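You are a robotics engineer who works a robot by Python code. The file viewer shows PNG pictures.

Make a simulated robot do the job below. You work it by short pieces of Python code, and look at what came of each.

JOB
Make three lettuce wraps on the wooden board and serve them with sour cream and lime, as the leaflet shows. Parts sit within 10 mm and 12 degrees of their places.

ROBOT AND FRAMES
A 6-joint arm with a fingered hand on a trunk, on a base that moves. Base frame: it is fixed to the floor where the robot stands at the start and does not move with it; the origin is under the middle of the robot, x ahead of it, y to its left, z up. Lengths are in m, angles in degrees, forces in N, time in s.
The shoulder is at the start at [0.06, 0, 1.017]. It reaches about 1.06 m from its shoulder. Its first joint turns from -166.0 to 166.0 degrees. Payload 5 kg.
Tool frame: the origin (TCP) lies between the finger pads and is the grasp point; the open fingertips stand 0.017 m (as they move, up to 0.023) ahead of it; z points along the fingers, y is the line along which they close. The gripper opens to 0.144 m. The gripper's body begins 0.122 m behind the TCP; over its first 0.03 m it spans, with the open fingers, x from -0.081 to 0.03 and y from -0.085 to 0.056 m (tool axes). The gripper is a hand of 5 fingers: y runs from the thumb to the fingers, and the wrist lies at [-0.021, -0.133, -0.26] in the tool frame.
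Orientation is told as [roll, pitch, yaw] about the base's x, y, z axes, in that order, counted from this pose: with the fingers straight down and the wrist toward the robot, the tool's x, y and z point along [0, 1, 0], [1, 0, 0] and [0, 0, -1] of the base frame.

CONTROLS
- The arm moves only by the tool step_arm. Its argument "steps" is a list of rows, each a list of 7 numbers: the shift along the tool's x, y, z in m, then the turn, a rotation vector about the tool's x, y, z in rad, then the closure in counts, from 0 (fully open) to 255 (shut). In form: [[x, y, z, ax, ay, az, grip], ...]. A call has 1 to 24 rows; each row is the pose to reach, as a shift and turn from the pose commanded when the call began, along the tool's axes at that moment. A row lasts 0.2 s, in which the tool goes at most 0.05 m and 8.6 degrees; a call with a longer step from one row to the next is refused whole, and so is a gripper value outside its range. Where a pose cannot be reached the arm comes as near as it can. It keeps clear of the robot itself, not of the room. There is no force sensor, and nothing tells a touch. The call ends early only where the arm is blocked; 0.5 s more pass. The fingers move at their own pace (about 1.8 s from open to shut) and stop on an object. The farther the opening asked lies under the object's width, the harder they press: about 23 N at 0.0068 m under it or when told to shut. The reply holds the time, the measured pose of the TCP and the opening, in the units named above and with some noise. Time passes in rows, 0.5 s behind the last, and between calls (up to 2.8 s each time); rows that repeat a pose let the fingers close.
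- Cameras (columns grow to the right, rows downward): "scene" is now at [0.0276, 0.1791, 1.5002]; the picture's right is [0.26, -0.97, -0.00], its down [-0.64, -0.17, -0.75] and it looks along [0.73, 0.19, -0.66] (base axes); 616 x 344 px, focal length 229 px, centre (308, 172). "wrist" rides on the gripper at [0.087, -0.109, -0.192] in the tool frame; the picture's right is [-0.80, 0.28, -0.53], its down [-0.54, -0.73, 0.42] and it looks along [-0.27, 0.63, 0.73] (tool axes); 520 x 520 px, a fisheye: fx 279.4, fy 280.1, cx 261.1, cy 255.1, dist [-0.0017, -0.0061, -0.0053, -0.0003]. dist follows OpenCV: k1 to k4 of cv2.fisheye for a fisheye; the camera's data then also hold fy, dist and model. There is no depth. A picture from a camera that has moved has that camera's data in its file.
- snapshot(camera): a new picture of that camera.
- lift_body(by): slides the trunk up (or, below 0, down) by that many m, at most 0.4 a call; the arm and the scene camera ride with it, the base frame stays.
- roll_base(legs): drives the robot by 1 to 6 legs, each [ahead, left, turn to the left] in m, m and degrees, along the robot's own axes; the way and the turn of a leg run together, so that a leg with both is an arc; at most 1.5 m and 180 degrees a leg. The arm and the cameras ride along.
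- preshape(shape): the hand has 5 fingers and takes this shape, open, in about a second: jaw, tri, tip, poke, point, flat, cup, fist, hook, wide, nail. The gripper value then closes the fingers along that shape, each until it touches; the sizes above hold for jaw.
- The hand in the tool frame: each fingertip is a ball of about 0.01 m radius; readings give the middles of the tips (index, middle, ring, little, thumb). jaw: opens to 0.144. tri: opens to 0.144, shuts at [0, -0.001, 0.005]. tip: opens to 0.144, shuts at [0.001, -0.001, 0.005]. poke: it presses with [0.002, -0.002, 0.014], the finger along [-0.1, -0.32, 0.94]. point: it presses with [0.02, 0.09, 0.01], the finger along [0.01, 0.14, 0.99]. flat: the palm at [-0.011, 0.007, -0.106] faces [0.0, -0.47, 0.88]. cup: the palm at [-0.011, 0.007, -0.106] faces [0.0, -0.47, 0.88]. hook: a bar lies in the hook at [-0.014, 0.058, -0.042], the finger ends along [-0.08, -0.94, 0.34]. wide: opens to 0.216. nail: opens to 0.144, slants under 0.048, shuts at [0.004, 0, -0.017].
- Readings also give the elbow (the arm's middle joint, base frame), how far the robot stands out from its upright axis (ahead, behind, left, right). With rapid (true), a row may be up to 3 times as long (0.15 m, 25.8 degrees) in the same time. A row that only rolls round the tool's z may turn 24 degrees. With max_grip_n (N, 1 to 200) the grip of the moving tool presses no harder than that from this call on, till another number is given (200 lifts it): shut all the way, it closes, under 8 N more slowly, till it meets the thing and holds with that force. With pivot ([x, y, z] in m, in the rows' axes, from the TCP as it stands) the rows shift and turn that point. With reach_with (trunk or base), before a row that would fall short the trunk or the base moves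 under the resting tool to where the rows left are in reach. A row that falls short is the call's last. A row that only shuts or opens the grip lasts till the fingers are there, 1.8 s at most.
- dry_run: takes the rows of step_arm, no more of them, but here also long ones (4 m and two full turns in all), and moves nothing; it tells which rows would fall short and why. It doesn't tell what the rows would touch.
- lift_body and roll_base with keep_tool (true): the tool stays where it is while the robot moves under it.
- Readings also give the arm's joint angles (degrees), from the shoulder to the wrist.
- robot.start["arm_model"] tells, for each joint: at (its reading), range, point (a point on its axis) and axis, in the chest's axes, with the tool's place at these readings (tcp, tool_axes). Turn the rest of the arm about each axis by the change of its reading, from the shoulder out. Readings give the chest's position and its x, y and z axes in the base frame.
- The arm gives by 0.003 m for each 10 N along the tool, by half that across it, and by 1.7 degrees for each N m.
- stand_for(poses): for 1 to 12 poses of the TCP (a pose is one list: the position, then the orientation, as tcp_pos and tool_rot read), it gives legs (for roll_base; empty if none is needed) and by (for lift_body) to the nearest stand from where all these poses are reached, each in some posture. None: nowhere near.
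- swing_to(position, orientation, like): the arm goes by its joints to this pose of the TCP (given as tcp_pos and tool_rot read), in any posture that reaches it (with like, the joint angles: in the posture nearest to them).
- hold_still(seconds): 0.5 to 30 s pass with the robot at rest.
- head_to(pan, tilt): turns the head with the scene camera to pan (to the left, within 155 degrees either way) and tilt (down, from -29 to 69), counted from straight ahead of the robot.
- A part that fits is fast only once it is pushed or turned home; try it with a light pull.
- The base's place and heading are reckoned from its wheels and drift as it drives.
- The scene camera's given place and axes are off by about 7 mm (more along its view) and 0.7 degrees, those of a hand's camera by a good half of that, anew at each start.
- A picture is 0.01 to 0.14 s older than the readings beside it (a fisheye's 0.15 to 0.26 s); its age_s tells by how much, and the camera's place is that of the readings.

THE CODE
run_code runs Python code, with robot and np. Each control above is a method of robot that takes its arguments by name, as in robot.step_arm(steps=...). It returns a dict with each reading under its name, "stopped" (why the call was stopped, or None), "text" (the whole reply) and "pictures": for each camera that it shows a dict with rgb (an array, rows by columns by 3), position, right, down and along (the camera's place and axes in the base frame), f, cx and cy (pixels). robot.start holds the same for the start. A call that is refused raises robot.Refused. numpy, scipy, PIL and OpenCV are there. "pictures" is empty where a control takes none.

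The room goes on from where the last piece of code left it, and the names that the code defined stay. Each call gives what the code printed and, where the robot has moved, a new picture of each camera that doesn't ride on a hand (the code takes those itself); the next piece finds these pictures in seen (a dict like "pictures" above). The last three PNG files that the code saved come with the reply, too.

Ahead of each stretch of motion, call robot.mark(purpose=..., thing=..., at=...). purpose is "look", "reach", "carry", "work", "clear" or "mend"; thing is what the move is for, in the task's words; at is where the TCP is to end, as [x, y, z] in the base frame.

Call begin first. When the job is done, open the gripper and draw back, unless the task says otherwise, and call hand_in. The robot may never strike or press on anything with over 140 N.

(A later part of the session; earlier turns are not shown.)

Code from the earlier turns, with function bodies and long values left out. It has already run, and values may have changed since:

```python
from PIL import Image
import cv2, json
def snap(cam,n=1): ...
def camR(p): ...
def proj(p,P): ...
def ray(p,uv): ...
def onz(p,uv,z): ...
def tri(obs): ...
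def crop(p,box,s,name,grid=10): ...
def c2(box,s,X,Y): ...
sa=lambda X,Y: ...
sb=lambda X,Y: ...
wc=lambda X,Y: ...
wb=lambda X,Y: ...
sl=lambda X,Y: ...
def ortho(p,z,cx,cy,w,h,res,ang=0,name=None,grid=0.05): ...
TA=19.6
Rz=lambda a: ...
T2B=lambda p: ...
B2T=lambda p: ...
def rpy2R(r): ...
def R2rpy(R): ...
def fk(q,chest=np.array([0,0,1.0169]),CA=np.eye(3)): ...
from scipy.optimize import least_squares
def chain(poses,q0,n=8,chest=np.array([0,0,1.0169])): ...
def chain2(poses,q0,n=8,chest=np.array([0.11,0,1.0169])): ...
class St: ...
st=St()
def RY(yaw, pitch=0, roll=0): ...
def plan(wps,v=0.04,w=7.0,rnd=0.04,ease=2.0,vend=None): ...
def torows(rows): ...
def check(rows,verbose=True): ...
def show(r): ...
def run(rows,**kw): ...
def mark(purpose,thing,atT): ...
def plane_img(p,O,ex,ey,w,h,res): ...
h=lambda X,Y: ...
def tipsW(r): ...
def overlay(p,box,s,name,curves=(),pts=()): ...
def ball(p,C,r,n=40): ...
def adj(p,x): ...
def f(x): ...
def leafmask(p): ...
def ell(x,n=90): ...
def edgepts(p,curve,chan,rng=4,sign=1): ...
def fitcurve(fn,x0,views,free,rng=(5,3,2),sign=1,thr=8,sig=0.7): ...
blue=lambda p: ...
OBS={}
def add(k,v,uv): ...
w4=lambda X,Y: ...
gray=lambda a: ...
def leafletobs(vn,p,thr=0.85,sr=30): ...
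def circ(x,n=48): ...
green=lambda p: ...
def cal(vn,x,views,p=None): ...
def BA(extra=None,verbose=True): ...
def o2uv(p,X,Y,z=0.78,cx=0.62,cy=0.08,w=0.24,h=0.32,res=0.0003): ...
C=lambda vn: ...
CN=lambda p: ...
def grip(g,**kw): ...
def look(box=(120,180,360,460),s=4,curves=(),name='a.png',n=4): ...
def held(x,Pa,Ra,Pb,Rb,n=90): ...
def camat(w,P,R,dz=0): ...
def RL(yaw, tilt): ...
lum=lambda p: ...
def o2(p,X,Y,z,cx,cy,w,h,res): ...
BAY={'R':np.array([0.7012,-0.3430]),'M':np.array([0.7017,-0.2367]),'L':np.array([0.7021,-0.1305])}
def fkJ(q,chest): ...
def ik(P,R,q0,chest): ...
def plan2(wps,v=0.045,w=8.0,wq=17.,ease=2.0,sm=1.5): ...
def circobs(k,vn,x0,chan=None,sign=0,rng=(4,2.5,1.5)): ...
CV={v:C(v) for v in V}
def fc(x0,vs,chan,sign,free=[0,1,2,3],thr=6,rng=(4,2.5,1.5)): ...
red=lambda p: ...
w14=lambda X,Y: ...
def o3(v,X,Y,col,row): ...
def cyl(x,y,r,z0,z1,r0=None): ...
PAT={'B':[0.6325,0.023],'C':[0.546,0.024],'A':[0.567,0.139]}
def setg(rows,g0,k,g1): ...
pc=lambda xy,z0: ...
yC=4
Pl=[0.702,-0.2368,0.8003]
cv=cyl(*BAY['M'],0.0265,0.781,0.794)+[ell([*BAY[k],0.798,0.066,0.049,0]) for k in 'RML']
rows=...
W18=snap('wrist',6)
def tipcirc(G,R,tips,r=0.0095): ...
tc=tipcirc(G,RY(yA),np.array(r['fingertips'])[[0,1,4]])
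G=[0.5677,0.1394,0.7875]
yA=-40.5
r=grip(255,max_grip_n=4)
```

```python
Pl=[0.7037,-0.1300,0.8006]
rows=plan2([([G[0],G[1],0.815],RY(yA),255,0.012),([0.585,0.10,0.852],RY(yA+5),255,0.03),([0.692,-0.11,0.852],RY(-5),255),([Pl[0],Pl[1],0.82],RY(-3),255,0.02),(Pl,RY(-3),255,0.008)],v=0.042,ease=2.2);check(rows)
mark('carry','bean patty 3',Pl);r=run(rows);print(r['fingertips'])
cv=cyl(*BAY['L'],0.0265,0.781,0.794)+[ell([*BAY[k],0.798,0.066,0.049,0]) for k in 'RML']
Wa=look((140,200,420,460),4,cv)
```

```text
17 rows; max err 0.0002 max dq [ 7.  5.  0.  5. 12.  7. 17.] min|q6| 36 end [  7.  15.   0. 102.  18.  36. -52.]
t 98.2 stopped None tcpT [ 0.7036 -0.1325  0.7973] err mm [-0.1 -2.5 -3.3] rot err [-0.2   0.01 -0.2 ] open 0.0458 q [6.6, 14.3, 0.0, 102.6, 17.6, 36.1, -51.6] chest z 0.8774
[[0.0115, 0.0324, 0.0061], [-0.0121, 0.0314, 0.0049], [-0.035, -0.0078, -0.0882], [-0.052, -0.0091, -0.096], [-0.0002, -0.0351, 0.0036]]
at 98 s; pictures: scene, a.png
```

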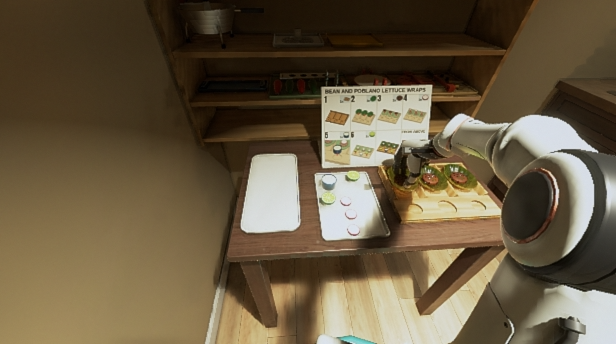

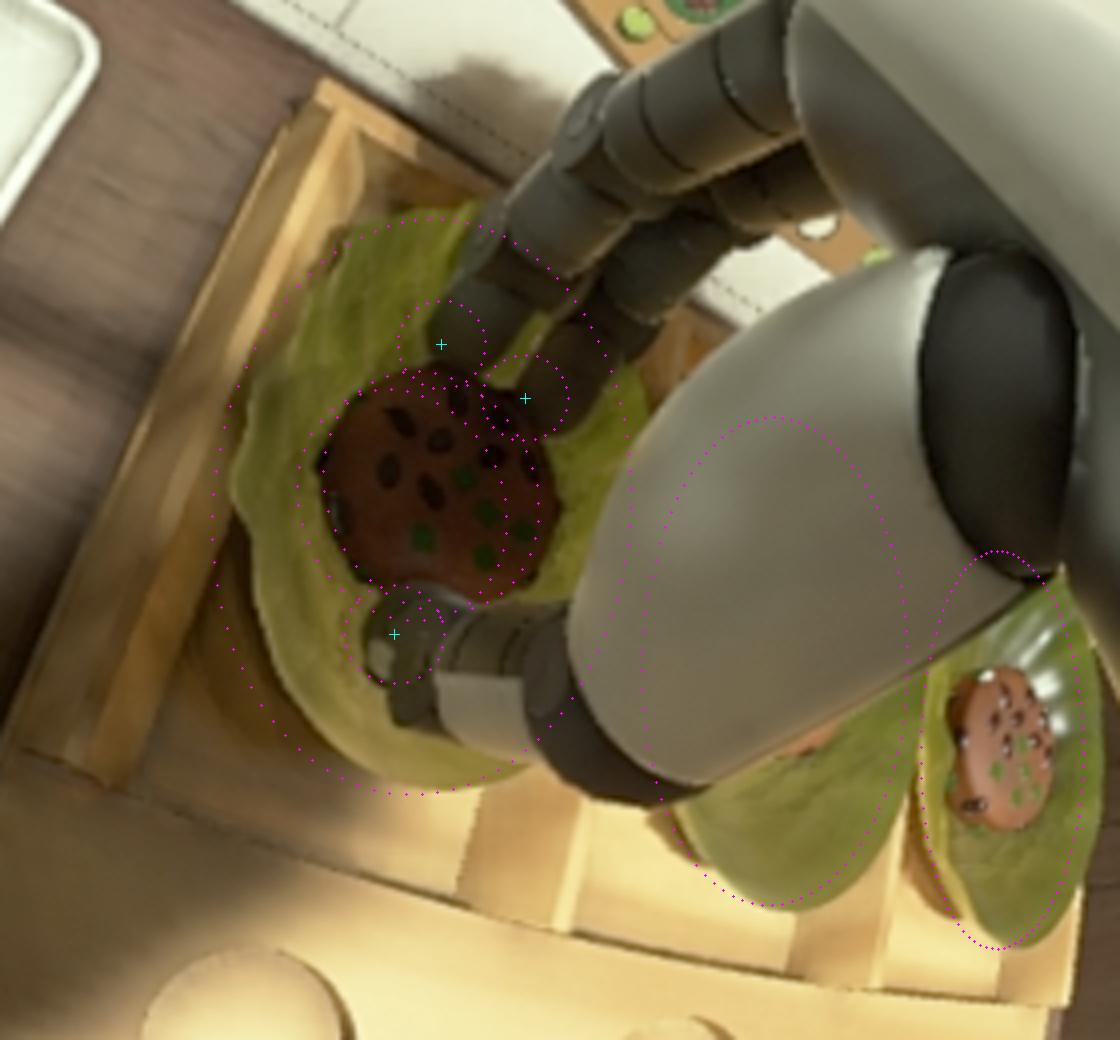

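```python
mark('clear','bean patty 3',[0.685,-0.10,0.86])
r=grip(156)
rows=plan2([([Pl[0],Pl[1],0.83],RY(-3),156,0.018),([0.685,-0.10,0.86],RY(-8),156,0.03)],ease=1.8);check(rows)
r=run(rows)
W19=snap('wrist',8);S19=snap('scene',6)
mark('reach','radish slice 1',[0.579,0.079,0.78])
r=robot.preshape(shape='nail');st.last=r;st.g=0;print(r['fingertips'],r['opening'])
p=CN(W19);CV['W19']=p
a=ortho(p,0.797,0.68,-0.22,0.40,0.26,0.0004,TA,None,0.02)
Image.fromarray((255*(a/255.)**0.8).astype(np.uint8)).save('b.png')
```

```text
t 99.6 stopped None tcpT [ 0.7041 -0.1324  0.8006] err mm [ 0.4 -2.4  0. ] rot err [-0.21 -0.09 -0.2 ] open 0.0563 q [6.6, 14.2, 0.0, 102.6, 17.7, 36.1, -51.6] chest z 0.8775
tips [0.0113, 0.0377, 0.006] [-0.0117, 0.0362, 0.0056] [0.0001, -0.0408, 0.0033]
5 rows; max err 0.0000 max dq [2. 3. 0. 2. 4. 2. 7.] min|q6| 36 end [  3.   6.   0. 104.   5.  40. -35.]
t 101.3 stopped None tcpT [ 0.6837 -0.1015  0.8599] err mm [-1.3 -1.5 -0.1] rot err [-0.01 -0.1  -0.1 ] open 0.0563 q [3.1, 5.7, 0.0, 104.6, 5.1, 39.7, -34.8] chest z 0.8774
[[0.0006, 0.0785, 0.0048], [-0.0131, -0.0056, -0.0623], [-0.0351, -0.01, -0.0776], [-0.0505, -0.0115, -0.0882], [0.0005, -0.0808, 0.0031]] 0.1333
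at 102 s; pictures: scene, b.png
```

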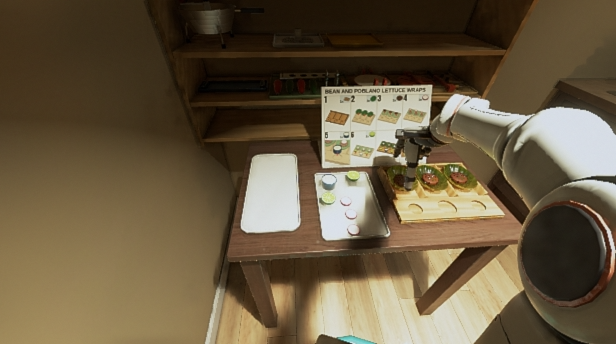

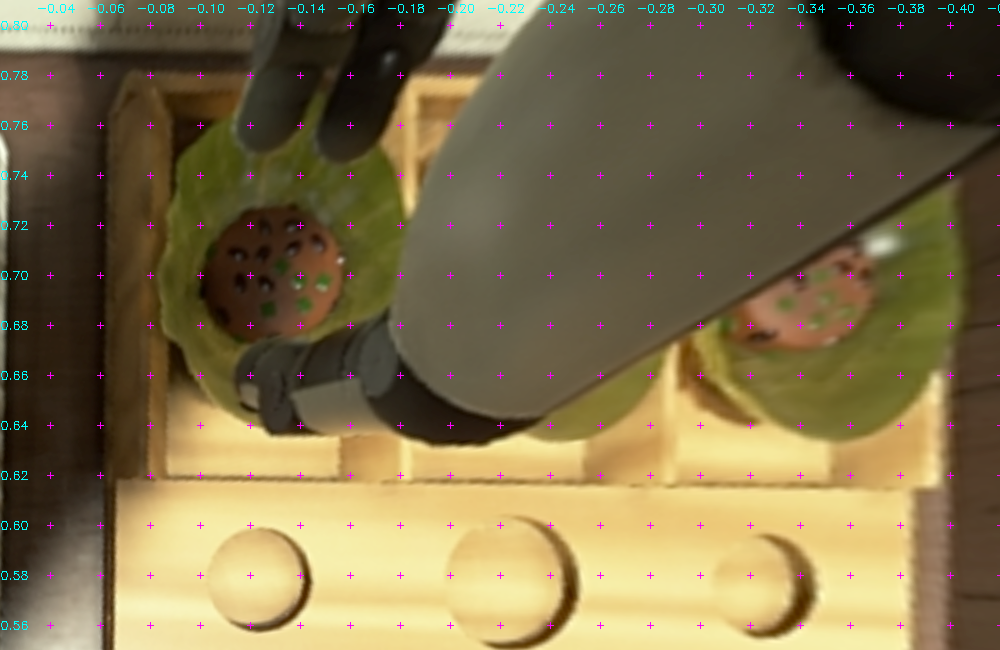

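```python
RAD={1:[0.5205,0.0833],2:[0.5788,0.0788],3:[0.6337,0.0835]}
yR=-45;HR=[*RAD[2],0.815]
rows=plan2([([0.60,0.05,0.85],RY(yR+4),175,0.035),(HR,RY(yR),175,0.02)],ease=2,wq=15);rows=setg(rows,175,0,175);check(rows)
mark('reach','radish slice 1',HR);r=run(rows);print(r['fingertips'])
W20=snap('wrist',8);S20=snap('scene',6);CV['W20']=CN(W20)
print(fc([*RAD[2],0.776,0.0168],['W20'],green,-1,[0,1,3],thr=3,rng=(3,2,1.5)))
rc=lambda xy,z0:cyl(xy[0],xy[1],0.0175,z0,z0+0.006)
def look(box=(120,180,360,460),s=4,curves=(),name='a.png',n=4,ti=(0,4)):
    w=snap('wrist',n);p=CN(w);p2=camat(w,st.P,st.R);tp=st.P+np.array(st.last['fingertips'])[list(ti)]@st.R.T
    # the tips are drawn through the fixed mount, so that reading noise does not shift them
    tp=[p['position']+camR(p)@(camR(p2).T@(c-p2['position'])) for c in tp]
    overlay(p,box,s,name,[ball(p,c,.01,24) for c in tp]+list(curves),tp);return w
Wa=look((170,220,340,430),5,rc(RAD[2],0.770))
sp=CN(S20);tp=tipsW(r)[[0,4]];overlay(sp,(300,150,400,245),10,'b.png',[ball(sp,c,.01,24) for c in tp],tp)
```

```text
11 rows; max err 0.0001 max dq [ 6.  3.  0.  4. 10.  6. 15.] min|q6| 36 end [-32.  -9.   0. 127. -58.  57.  67.]
t 105.6 stopped None tcpT [0.5781 0.0783 0.8138] err mm [-0.7 -0.5 -1.2] rot err [-0.14 -0.14 -0.4 ] open 0.0439 q [-31.9, -8.8, 0.0, 126.9, -58.0, 56.7, 68.0] chest z 0.8789
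[[0.002, 0.0341, -0.0158], [-0.0136, -0.0051, -0.0654], [-0.0351, -0.01, -0.0776], [-0.0513, -0.0112, -0.0865], [0.0032, -0.034, -0.0182]]
(array([0.5765, 0.079 , 0.776 , 0.0164]), np.float64(0.26), 48)
at 106 s; pictures: scene, a.png, b.png
```

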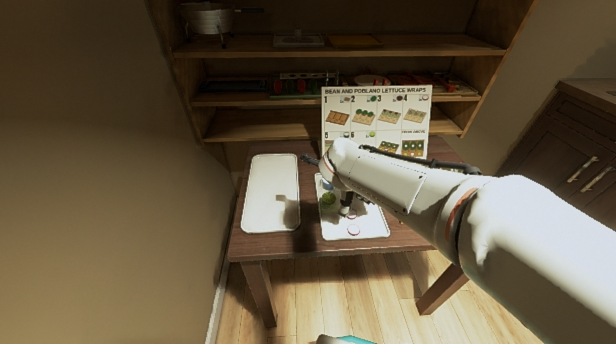

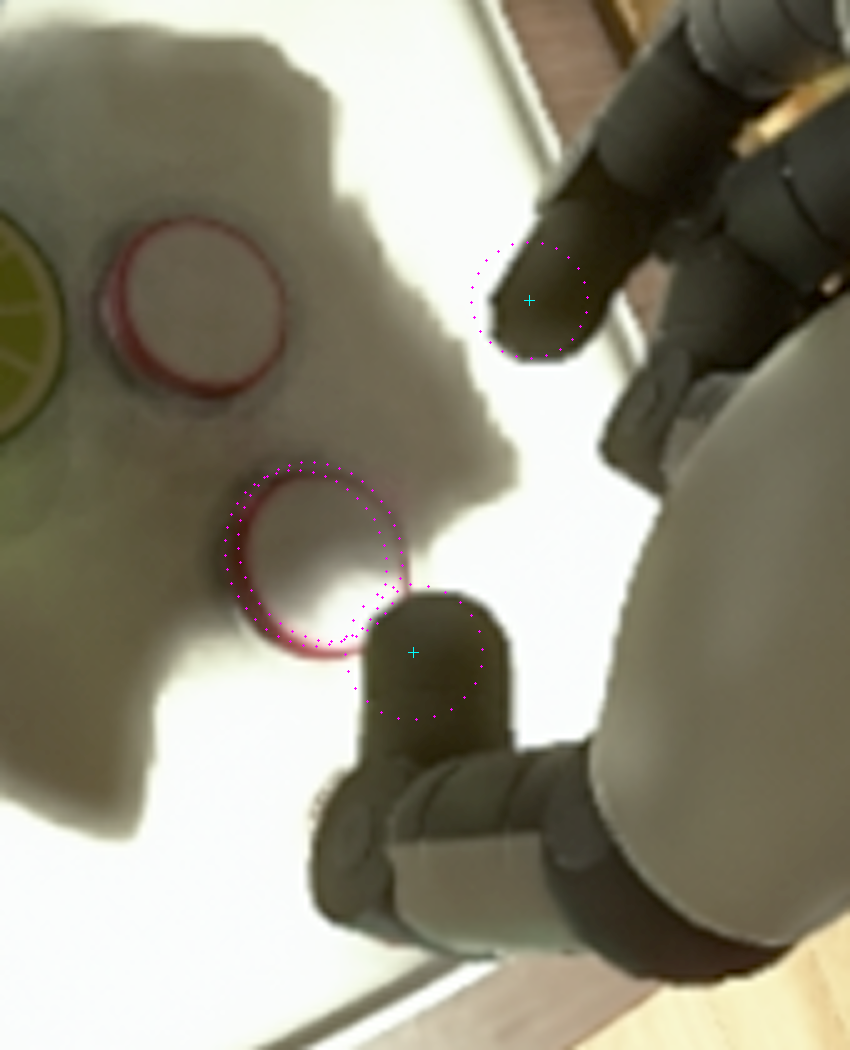

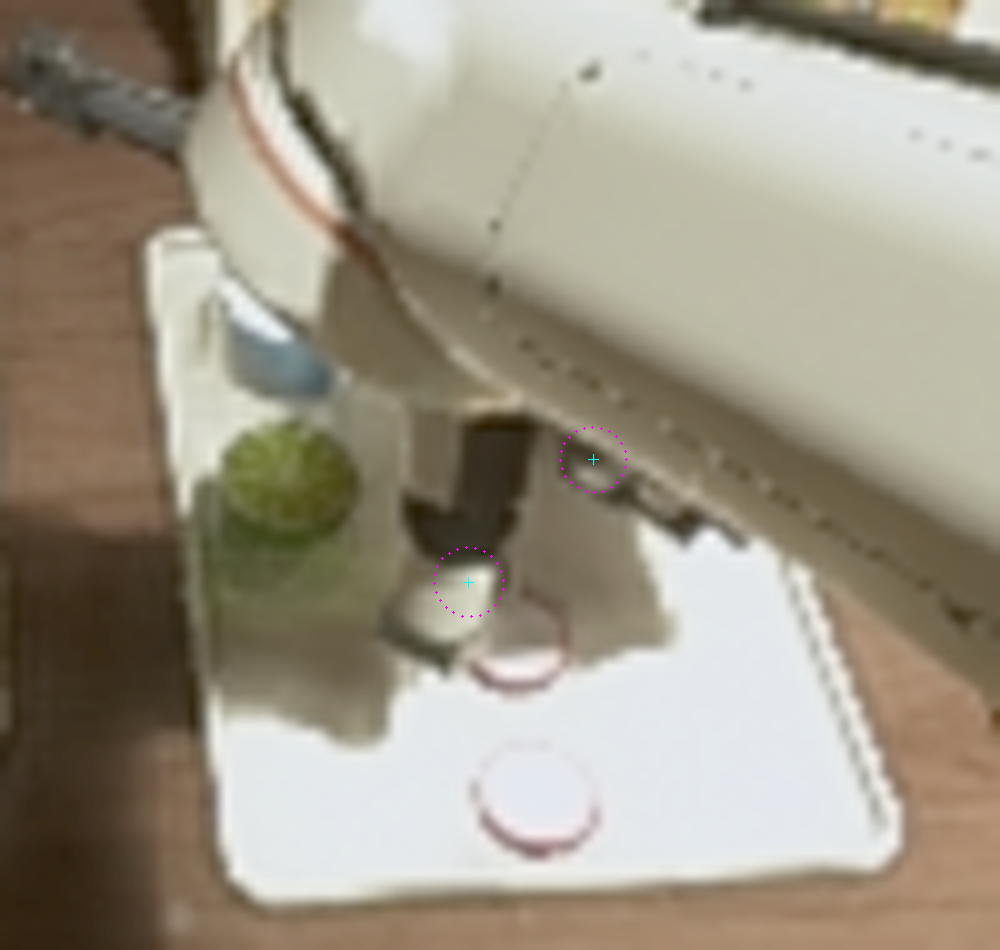

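```python
CV['t']=camat(W20,st.P,st.R)
x,_,_=fc([*RAD[2],0.776,0.0168],['t'],green,-1,[0,1,3],thr=3,rng=(3,2,1.5));print(x)
ctr=np.array([0.0027,0,0])
def tcpfor(xy,R,z): return [*(np.array(xy)-B2T(R@ctr)[:2]),z]
tgt=(x[:2]+np.array(RAD[2]))/2;print(tgt)
G=tcpfor(tgt,RY(yR),0.767)
mark('reach','radish slice 1',G)
r=run(plan([([G[0],G[1],0.78],RY(yR),175,0.015),(G,RY(yR),175,0.006)],ease=1.5));print(r['fingertips'])
Wa=look((190,220,340,420),5,rc(tgt,0.770),n=8)
st.gamma=0.5;overlay(Wa,(220,245,310,390),7,'b.png');st.gamma=0.7
def radz(w,xy,k='t'):
    CV[k]=camat(w,st.P,st.R)
    return fc([*xy,0.776,0.0167],[k],green,-1,[0,1,2],thr=2,rng=(3,2,1.5))
print(radz(Wa,RAD[3]),radz(W20,RAD[3]) if False else '')
```

```text
[0.5762 0.08   0.776  0.0165]
[0.5775 0.0794]
t 107.2 stopped None tcpT [0.5751 0.0768 0.7656] err mm [-0.5 -0.7 -1.4] rot err [-0.14 -0.14 -0.4 ] open 0.0439 q [-31.8, -5.5, 0.0, 131.2, -61.4, 50.2, 77.3] chest z 0.879
[[0.002, 0.0341, -0.0158], [-0.0136, -0.0051, -0.0654], [-0.0351, -0.01, -0.0776], [-0.0513, -0.0112, -0.0865], [0.0032, -0.034, -0.0182]]
(array([0.6318, 0.0853, 0.7767, 0.0167]), np.float64(0.12), 48)
at 107 s; pictures: scene, a.png, b.png
```

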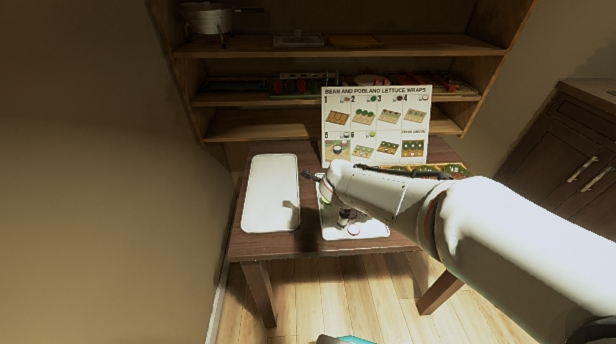

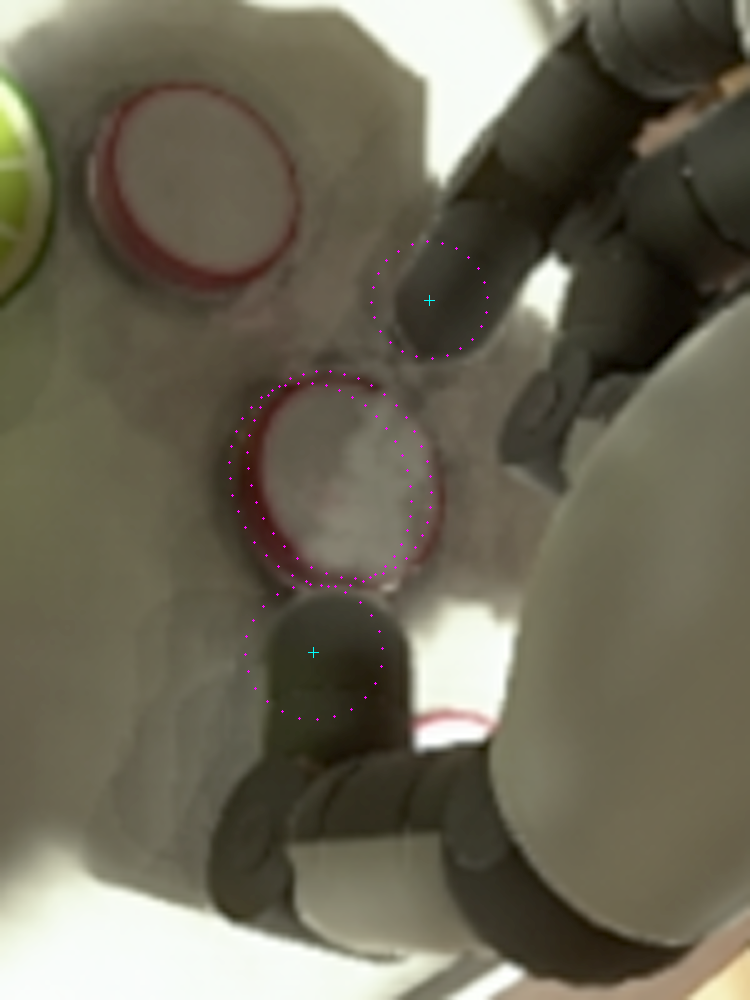

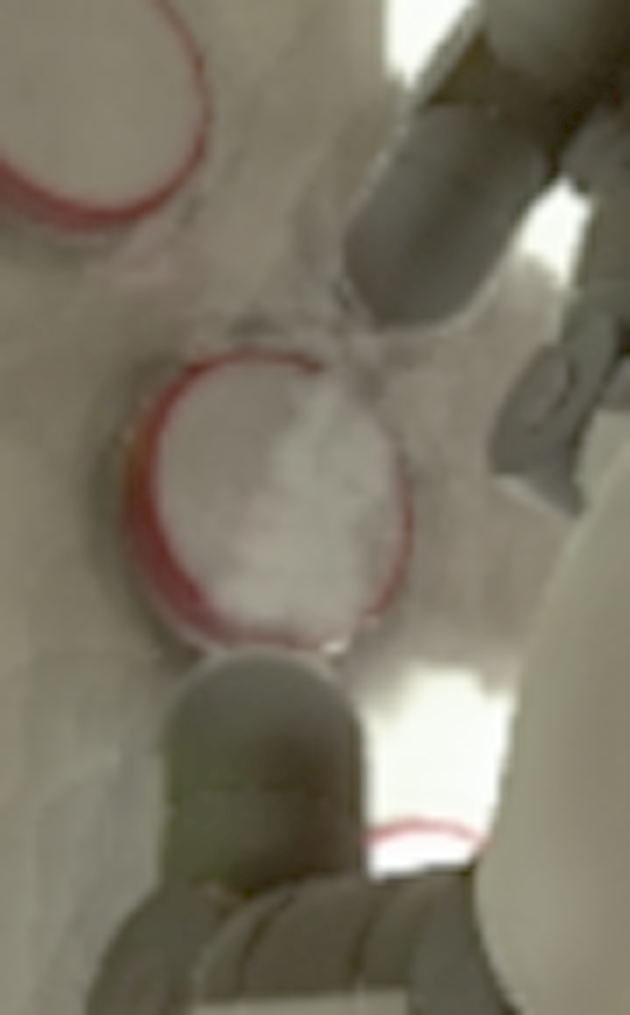

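```python
def sink(w0,w1,P0,R0_,pts3):
    """how the camera really moved between two pictures, from tracked corners at known height"""
    p0=camat(w0,P0,R0_);g0=cv2.cvtColor(w0['rgb'],cv2.COLOR_RGB2GRAY);g1=cv2.cvtColor(w1['rgb'],cv2.COLOR_RGB2GRAY)
    uv=proj(p0,np.array([T2B(q) for q in pts3])).astype(np.float32)
    u1,ok,_=cv2.calcOpticalFlowPyrLK(g0,g1,uv,None,winSize=(31,31),maxLevel=2)
    X=np.array([T2B(q) for q in pts3])
    def f(x): return np.r_[(proj(adj(p0,x),X)-u1).ravel()/0.15,x[3:]/0.002]
    s=least_squares(f,np.zeros(6),loss='cauchy',x_scale=0.001);return (B2T(s.x[:3])*1000).round(1),np.degrees(s.x[3:]).round(2),np.abs(s.fun[:-3]*.15).max().round(2)
P0_,R0_=st.P.copy(),st.R.copy();W21=Wa
G[2]=0.7625
r=run(plan([(G,RY(yR),175,0.003)],ease=1));print(r['fingertips'])
Wb=look((190,220,340,420),5,rc(tgt,0.770),n=8)
feat=[[0.636,0.143,0.792],[0.6337,0.0835,0.776],[0.7135,0.131,0.803],[0.739,0.037,0.792],[0.816,0.141,0.769],[0.765,0.175,0.777],[0.765,-0.015,0.777]]
print(sink(W21,Wb,P0_,R0_,feat))
```

```text
t 108.2 stopped None tcpT [0.5744 0.0759 0.7604] err mm [-1.1 -1.6 -2.1] rot err [-0.14 -0.14 -0.4 ] open 0.0439 q [-31.8, -5.1, 0.0, 131.5, -61.8, 49.6, 78.2] chest z 0.8789
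[[0.002, 0.0341, -0.0158], [-0.0136, -0.0051, -0.0654], [-0.0351, -0.01, -0.0776], [-0.0513, -0.0112, -0.0865], [0.0032, -0.034, -0.0182]]
(array([ 2.1, -0.2, -3.7]), array([-0.02,  0.04, -0.11]), np.float64(3.03))
at 108 s; pictures: scene, a.png
```

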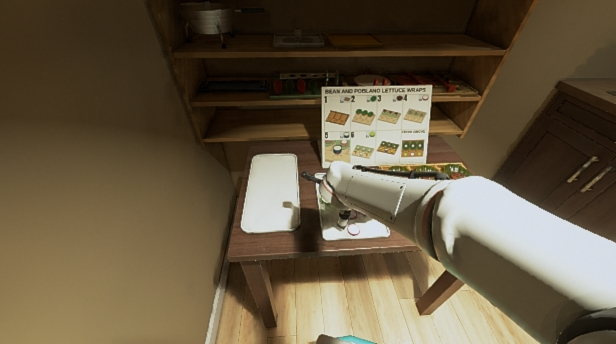

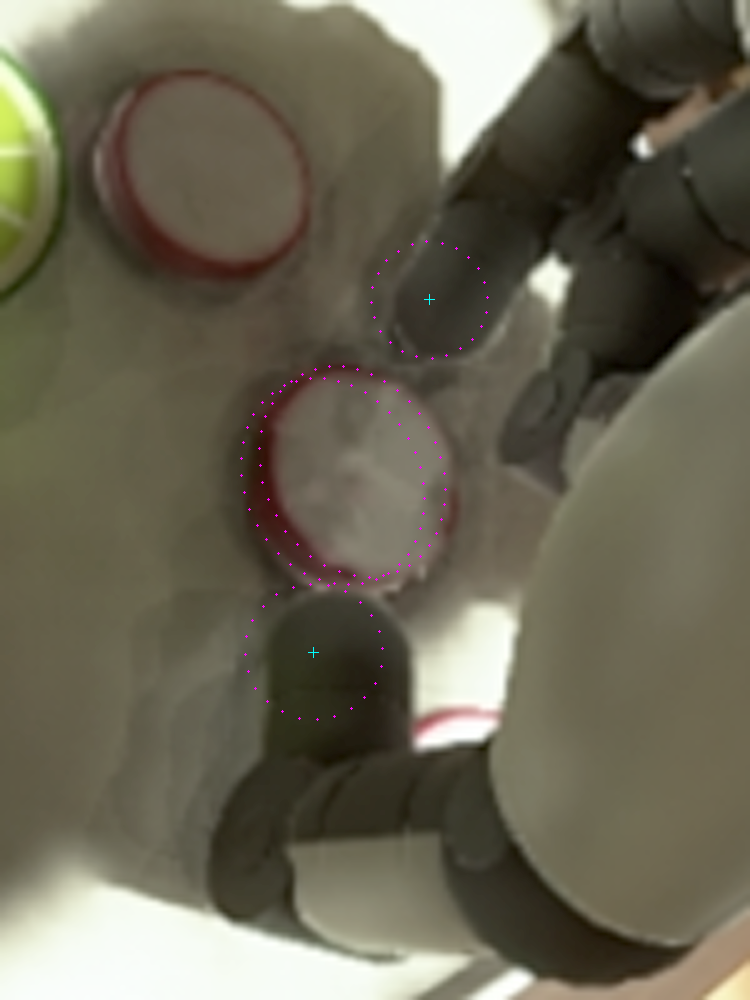

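```python
def sunk(w0,w1,P0,R0_,objs):
    out=[]
    for x0,ch in objs:
        c=[]
        for w in (w0,w1):
            CV['t']=camat(w,P0,R0_);x,m,n=fitcurve(circ,x0,[(CV['t'],ch(CV['t']))],[0,1,3],rng=(5,3,1.5),sign=-1,thr=2,sig=.4);c.append(x[:2])
        cam=B2T(CV['t']['position']);v=(c[0]-cam[:2])/(cam[2]-x0[2]);out.append(round(float((c[1]-c[0])@v/(v@v)*1000),2))
    return out
objs=[([*RAD[3],0.776,0.0167],green),([0.6357,0.143,0.7925,0.0225],red),([*tgt,0.776,0.0167],green)]
print('before',sunk(W21,Wb,P0_,R0_,objs))
P0_,R0_=st.P.copy(),st.R.copy();W22=Wb
G[2]=0.759
r=run(plan([(G,RY(yR),175,0.003)],ease=1));print(r['fingertips'])
Wb=look((190,220,340,420),5,rc(tgt,0.770),n=8)
print('now',sunk(W22,Wb,P0_,R0_,objs))
```

```text
before [4.0, 3.82, 4.33]
t 109.1 stopped None tcpT [0.5752 0.0757 0.7584] err mm [-0.4 -1.8 -0.6] rot err [-0.14 -0.42 -0.3 ] open 0.044 q [-31.7, -4.8, 0.0, 131.6, -62.2, 49.3, 78.9] chest z 0.879
[[0.002, 0.0321, -0.016], [-0.0136, -0.0051, -0.0654], [-0.0351, -0.01, -0.0776], [-0.0513, -0.0112, -0.0865], [0.0032, -0.034, -0.0182]]
now [1.03, 0.8, 1.34]
at 109 s; pictures: scene, a.png
```

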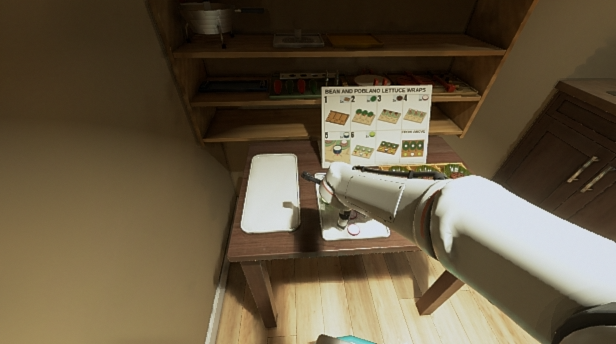

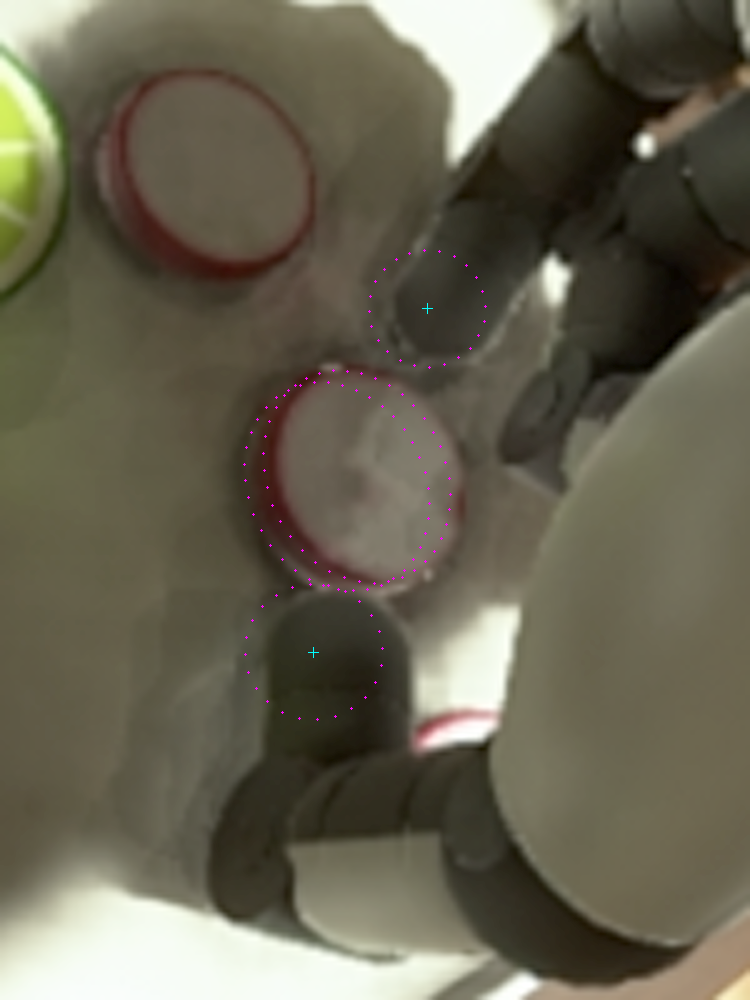

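```python
G[2]=0.7605
r=run([(T2B(G),RY(yR),175),(T2B(G),RY(yR),255)],max_grip_n=5);print(r['fingertips'])
Wb=look((190,220,340,420),5,rc(tgt,0.770),n=8)
```

```text
t 110.8 stopped None tcpT [0.575  0.0758 0.7584] err mm [-0.5 -1.7 -2.1] rot err [-0.14 -0.14 -0.3 ] open 0.031 q [-31.7, -4.8, 0.0, 131.5, -61.9, 49.3, 78.6] chest z 0.8789
[[0.0035, 0.025, -0.0159], [-0.0128, -0.0056, -0.0759], [-0.0354, -0.0103, -0.0855], [-0.0518, -0.0096, -0.0942], [0.0035, -0.0274, -0.0183]]
at 111 s; pictures: scene, a.png
```

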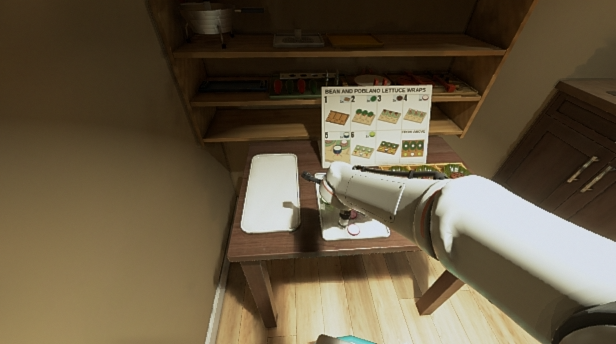

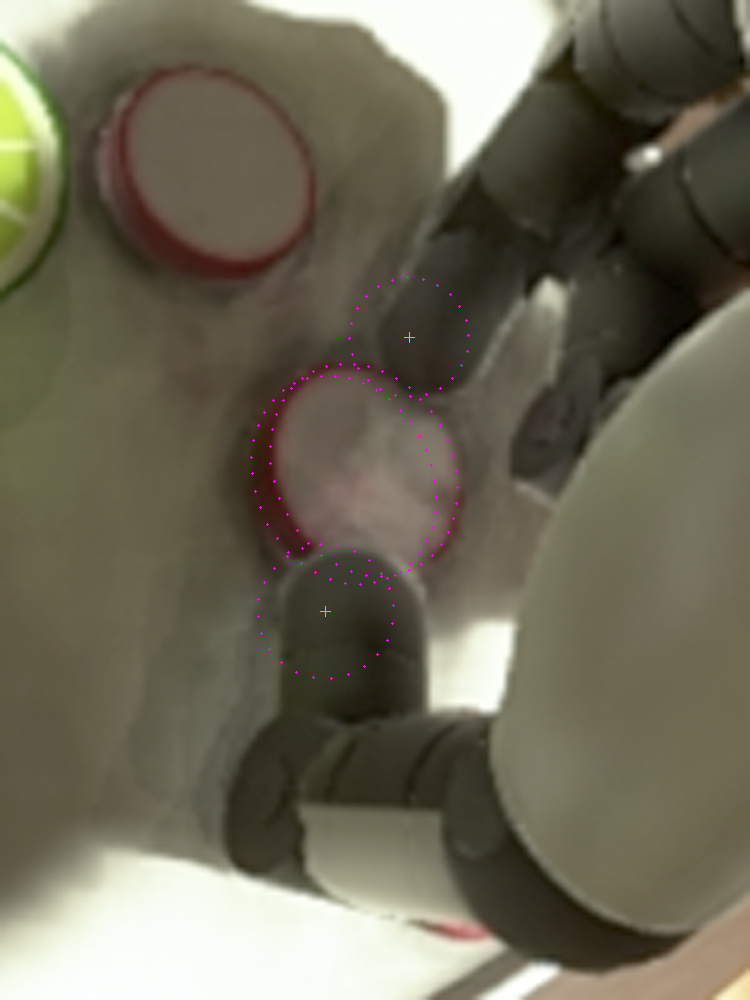

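```python
mark('carry','radish slice 1',[0.70,-0.344,0.788])
r=run(plan([([G[0],G[1],0.80],RY(yR),255,0.008)],ease=1.5));print(r['fingertips'])
Wc=look((190,220,340,420),5,rc(tgt,0.770+0.039),n=8)
```

```text
t 112.5 stopped None tcpT [0.5756 0.0764 0.7996] err mm [-0.  -1.1 -0.4] rot err [-0.07 -0.21 -0.3 ] open 0.029 q [-31.7, -8.2, 0.0, 128.6, -58.8, 54.5, 70.7] chest z 0.8789
[[0.003, 0.0241, -0.0166], [-0.013, -0.0041, -0.0806], [-0.0349, -0.0076, -0.0912], [-0.0513, -0.0081, -0.0978], [0.0035, -0.0274, -0.0183]]
at 113 s; pictures: scene, a.png
```

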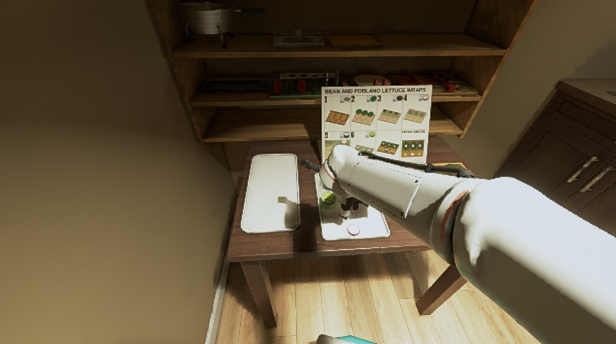

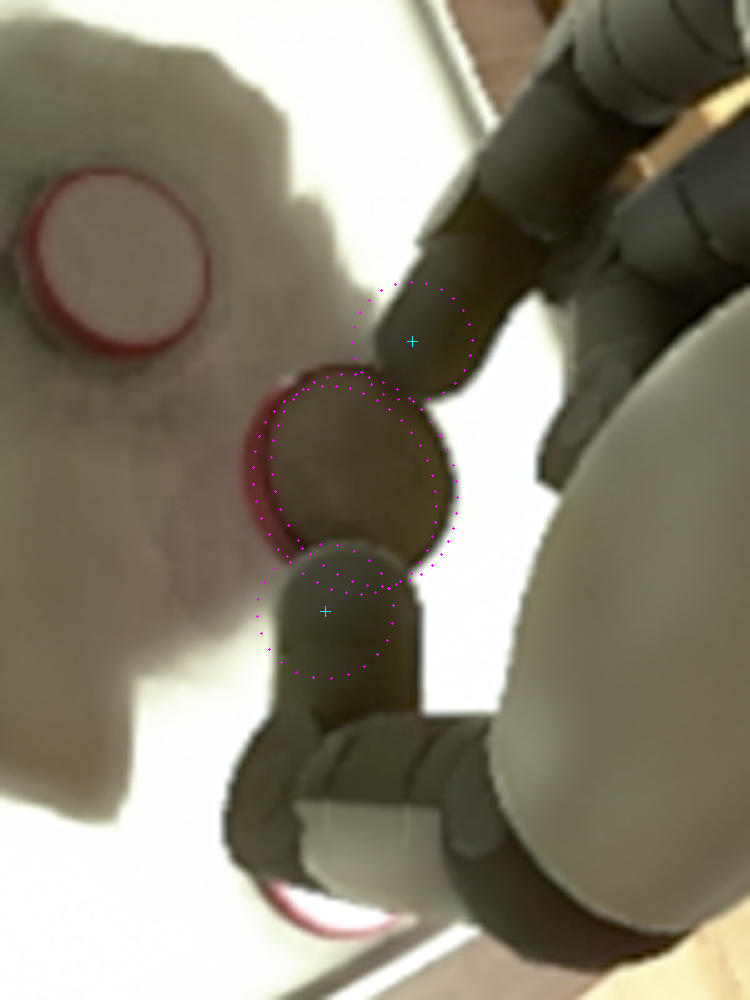

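```python
Pl=tcpfor([0.7005,-0.3435],RY(yR),0.815)
rows=plan2([([0.595,0.03,0.84],RY(yR),255,0.03),([0.69,-0.31,0.845],RY(yR),255),(Pl,RY(yR),255,0.02)],v=0.04,ease=2.2);check(rows)
mark('carry','radish slice 1',Pl[:2]+[0.789]);r=run(rows);print(r['fingertips'])
W23=snap('wrist',8);S23=snap('scene',6);p=CN(W23);CV['W23']=p
st.gamma=0.7
overlay(p,(60,130,340,430),4,'a.png',[circ([*BAY[k],0.796,0.024]) for k in 'RML'])
a=ortho(p,0.797,0.70,-0.24,0.36,0.2,0.0003,TA,None,0.02)
Image.fromarray((255*(a/255.)**0.7).astype(np.uint8)).save('b.png')
```

```text
16 rows; max err 0.0001 max dq [5. 4. 0. 5. 4. 3. 6.] min|q6| 39 end [ 16.  26.   0.  84. -20.  39.   5.]
t 116.9 stopped None tcpT [ 0.6987 -0.3446  0.8127] err mm [ 0.1  0.8 -2.3] rot err [-0.14  0.   -0.  ] open 0.0289 q [16.3, 25.9, 0.0, 84.3, -20.0, 38.8, 5.7] chest z 0.8792
[[0.003, 0.0241, -0.0166], [-0.0131, -0.0045, -0.0755], [-0.0349, -0.0082, -0.0874], [-0.0507, -0.0096, -0.0951], [0.0035, -0.0274, -0.0183]]
at 117 s; pictures: scene, a.png, b.png
```

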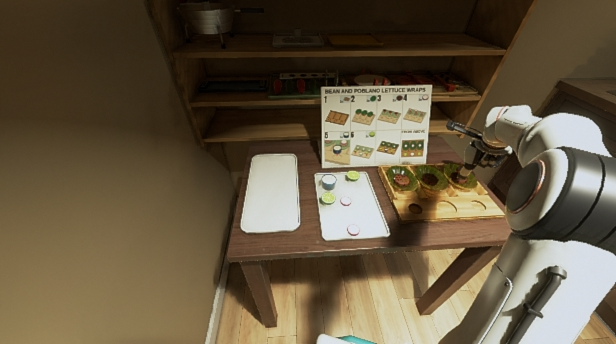

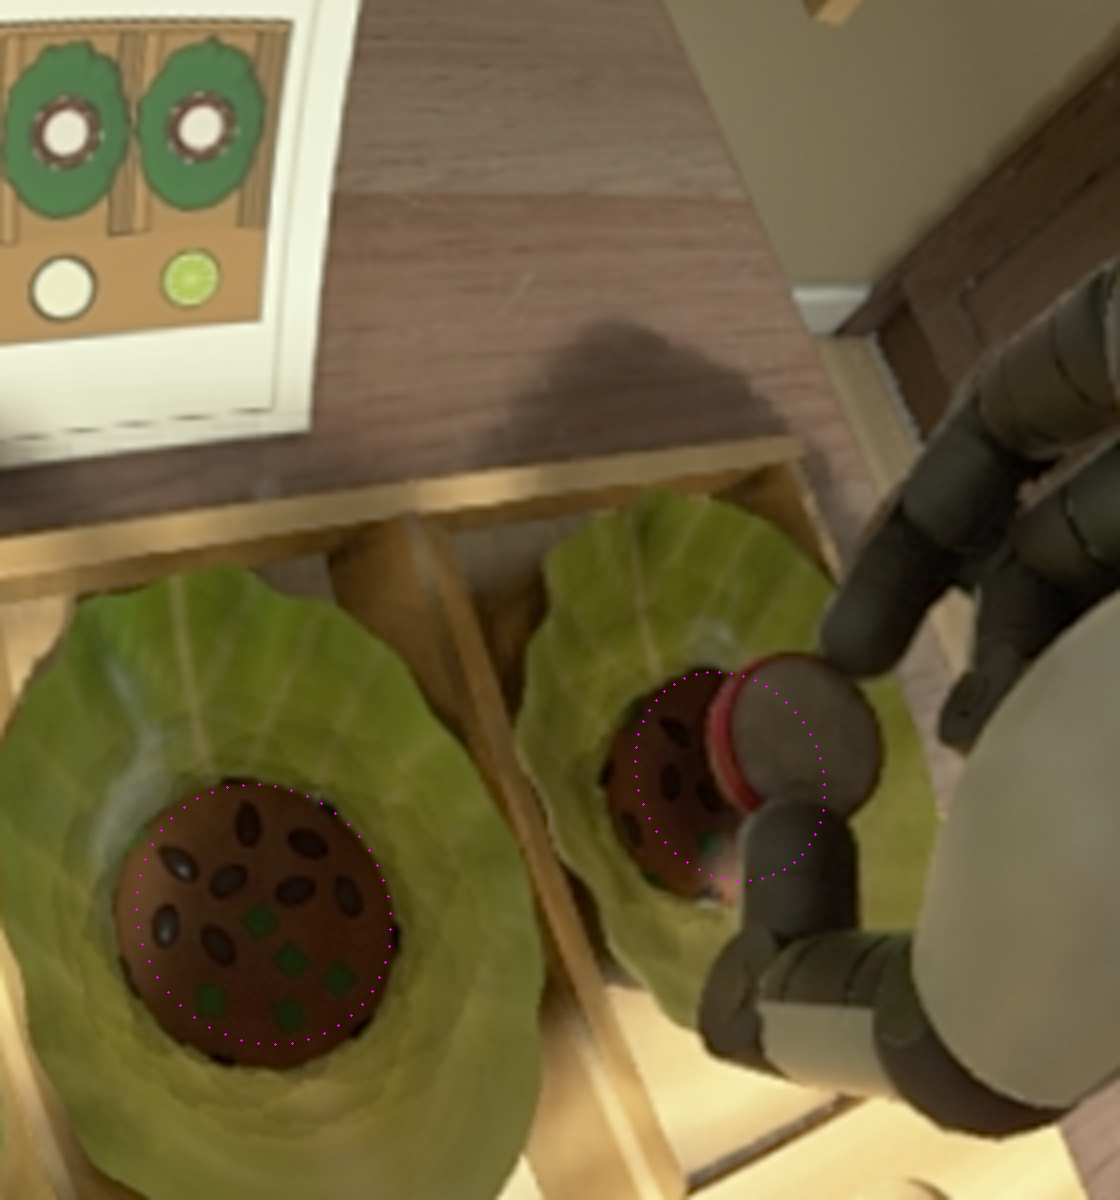

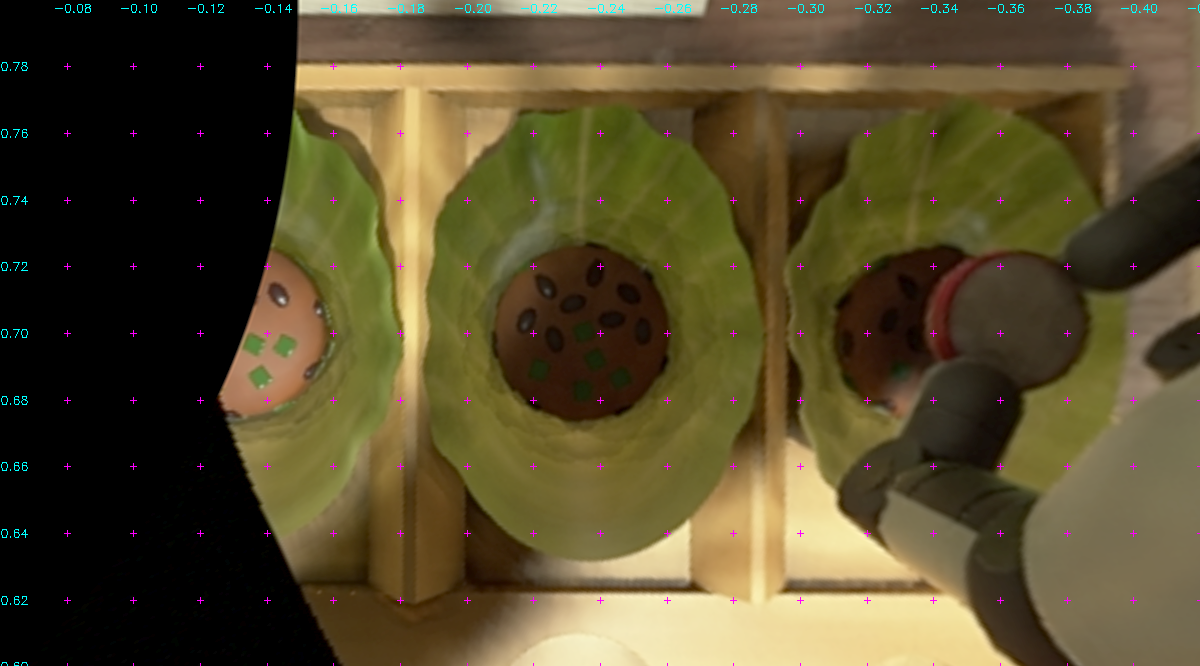

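```python
def register(w,verbose=True):
    """refine one wrist view on fixed things: leaflet patches and the board's holes"""
    p=CN(w);ob=[]
    keep={k:dict(v) for k,v in OBS.items()}
    leafletobs('tmp',p)
    for k in list(OBS):
        if 'tmp' in OBS[k]:
            uv=OBS[k].pop('tmp')
            if k in st.X: ob.append((T2B(st.X[k]),uv,k))
    for k,rr in (('hL',.0222),('hC',.0285),('hR',.0222)):
        if k in getattr(st,'filled',()):continue
        x0=[*st.X[k][:2],0.7828,rr];uv=proj(p,circ(x0))
        if uv.min()<5 or uv.max()>515 or np.hypot(*(uv-260).T).max()>300:continue
        x,m,n=fitcurve(circ,x0,[(p,lum(p))],[0,1,3],rng=(4,2.5,1.5),sign=1,thr=2,sig=.4)
        if m<0.3 and abs(x[3]-rr)<0.001 and n>35: ob.append((T2B(x0[:3]),proj(p,T2B(x[:3])),k))
    X=np.array([o[0] for o in ob]);U=np.array([o[1] for o in ob])
    s=least_squares(lambda x:np.r_[(proj(adj(p,x),X)-U).ravel()/0.3,x[:3]/0.0015,x[3:]/0.002],np.zeros(6),loss='soft_l1',x_scale=0.001)
    if verbose: print([o[2] for o in ob],(B2T(s.x[:3])*1000).round(1),np.degrees(s.x[3:]).round(2),'res',np.abs(s.fun[:-6]*.3).mean().round(2))
    return adj(p,s.x)
q19=register(W19);q23=register(W23)
for a,b in [((324,283),(286,345)),((304,304),(260,377)),((298,285),(254,343))]:
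    ua=o2uv(CV['W19'],*a,0.797,0.68,-0.22,0.40,0.26,0.0004);ub=o2uv(CV['W23'],*b,0.797,0.70,-0.24,0.36,0.2,0.0003)
    X,e=tri([(q19,ua),(q23,ub)]);print(B2T(X).round(4),e)
for a,b in [((786,303),(900,372))]:
    ua=o2uv(CV['W19'],*a,0.797,0.68,-0.22,0.40,0.26,0.0004);ub=o2uv(CV['W23'],*b,0.797,0.70,-0.24,0.36,0.2,0.0003)
    X,e=tri([(q19,ua),(q23,ub)]);print('R',B2T(X).round(4),e)
print('M centre bit',B2T(onz(q23,o2uv(CV['W23'],584,331,0.797,0.70,-0.24,0.36,0.2,0.0003),0.799)).round(4))
print('L centre bit',B2T(onz(q19,o2uv(CV['W19'],281,266,0.797,0.68,-0.22,0.40,0.26,0.0004),0.799)).round(4))
print('R centre bit',B2T(onz(q19,o2uv(CV['W19'],821,274,0.797,0.68,-0.22,0.40,0.26,0.0004),0.799)).round(4))
CV['t']=q23;print('held slice',fc([0.7,-0.345,0.8285,0.0175],['t'],lum,0,[0,1,3],thr=1,rng=(4,2,1.5)))
print('camera now vs commanded',B2T(q23['position']-camat(W23,st.P,st.R)['position'])*1000)
overlay(q23,(200,270,320,370),8,'a.png',[circ([0.7,-0.345,0.8285,0.0175])])
```

```text
['L1', 'L2', 'L4', 'L5', 'L8', 'L9', 'L10', 'L11', 'L12', 'L13', 'L14', 'L0', 'hL', 'hC', 'hR'] [-0.3 -0.2 -0.3] [ 0.05 -0.03  0.46] res 0.09
['L7', 'hR'] [ 1.6 -1.2  0.3] [-0.   -0.03 -0.01] res 0.02
[ 0.6976 -0.1477  0.7984] [array([-0.1, -0.4]), array([0.5, 0.6])]
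[ 0.6886 -0.1398  0.7987] [array([-0. ,  0.1]), array([-0. , -0.1])]
[ 0.6978 -0.1379  0.7971] [array([-0.1, -0.9]), array([0.9, 1.2])]
R [ 0.6901 -0.33    0.7994] [array([-0. ,  0.1]), array([-0.1, -0.1])]
M centre bit [ 0.7022 -0.2363  0.799 ]
L centre bit [ 0.7035 -0.1304  0.799 ]
R centre bit [ 0.702  -0.3442  0.799 ]
held slice (array([ 0.703 , -0.3437,  0.8285,  0.0181]), np.float64(0.34), 45)
camera now vs commanded [ 2.46233584 -1.13458383 -1.11340784]
at 117 s; pictures: a.png
```

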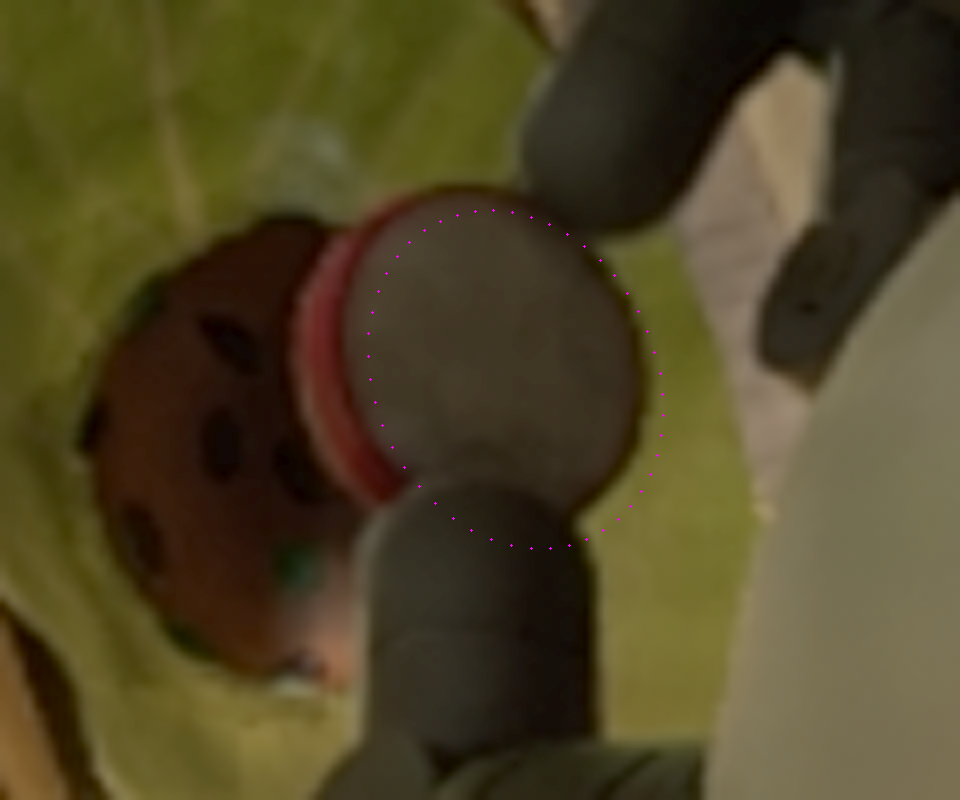

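```python
Pl=[Pl[0]-0.0008,Pl[1]-0.0005,0.7913]
mark('carry','radish slice 1',Pl)
r=run(plan([([Pl[0],Pl[1],0.80],RY(yR),255,0.01),(Pl,RY(yR),255,0.005)],ease=1.5));print(r['fingertips'])
cv=rc(BAY['R'],0.7988)
Wa=look((190,220,340,420),5,cv,n=6)
mark('clear','radish slice 1',Pl)
r=grip(175)
Wb=look((190,220,340,420),5,cv,'b.png',n=6)
```

```text
t 118.3 stopped None tcpT [ 0.6973 -0.3452  0.7911] err mm [-0.5  0.7 -0.2] rot err [-0.07 -0.07  0.  ] open 0.0289 q [16.5, 26.8, 0.0, 86.1, -19.6, 35.5, 7.2] chest z 0.8793
[[0.003, 0.0241, -0.0166], [-0.0131, -0.0045, -0.0755], [-0.0349, -0.0082, -0.0874], [-0.0507, -0.0096, -0.0951], [0.0035, -0.0274, -0.0183]]
t 119.8 stopped None tcpT [ 0.6972 -0.3451  0.7908] err mm [-0.6  0.8 -0.5] rot err [-0.14  0.   -0.  ] open 0.0445 q [16.5, 26.8, 0.0, 86.2, -19.6, 35.5, 7.2] chest z 0.8792
tips [0.0027, 0.0327, -0.0157] [-0.013, -0.0051, -0.0682] [0.0013, -0.0343, -0.0177]
at 120 s; pictures: scene, a.png, b.png
```

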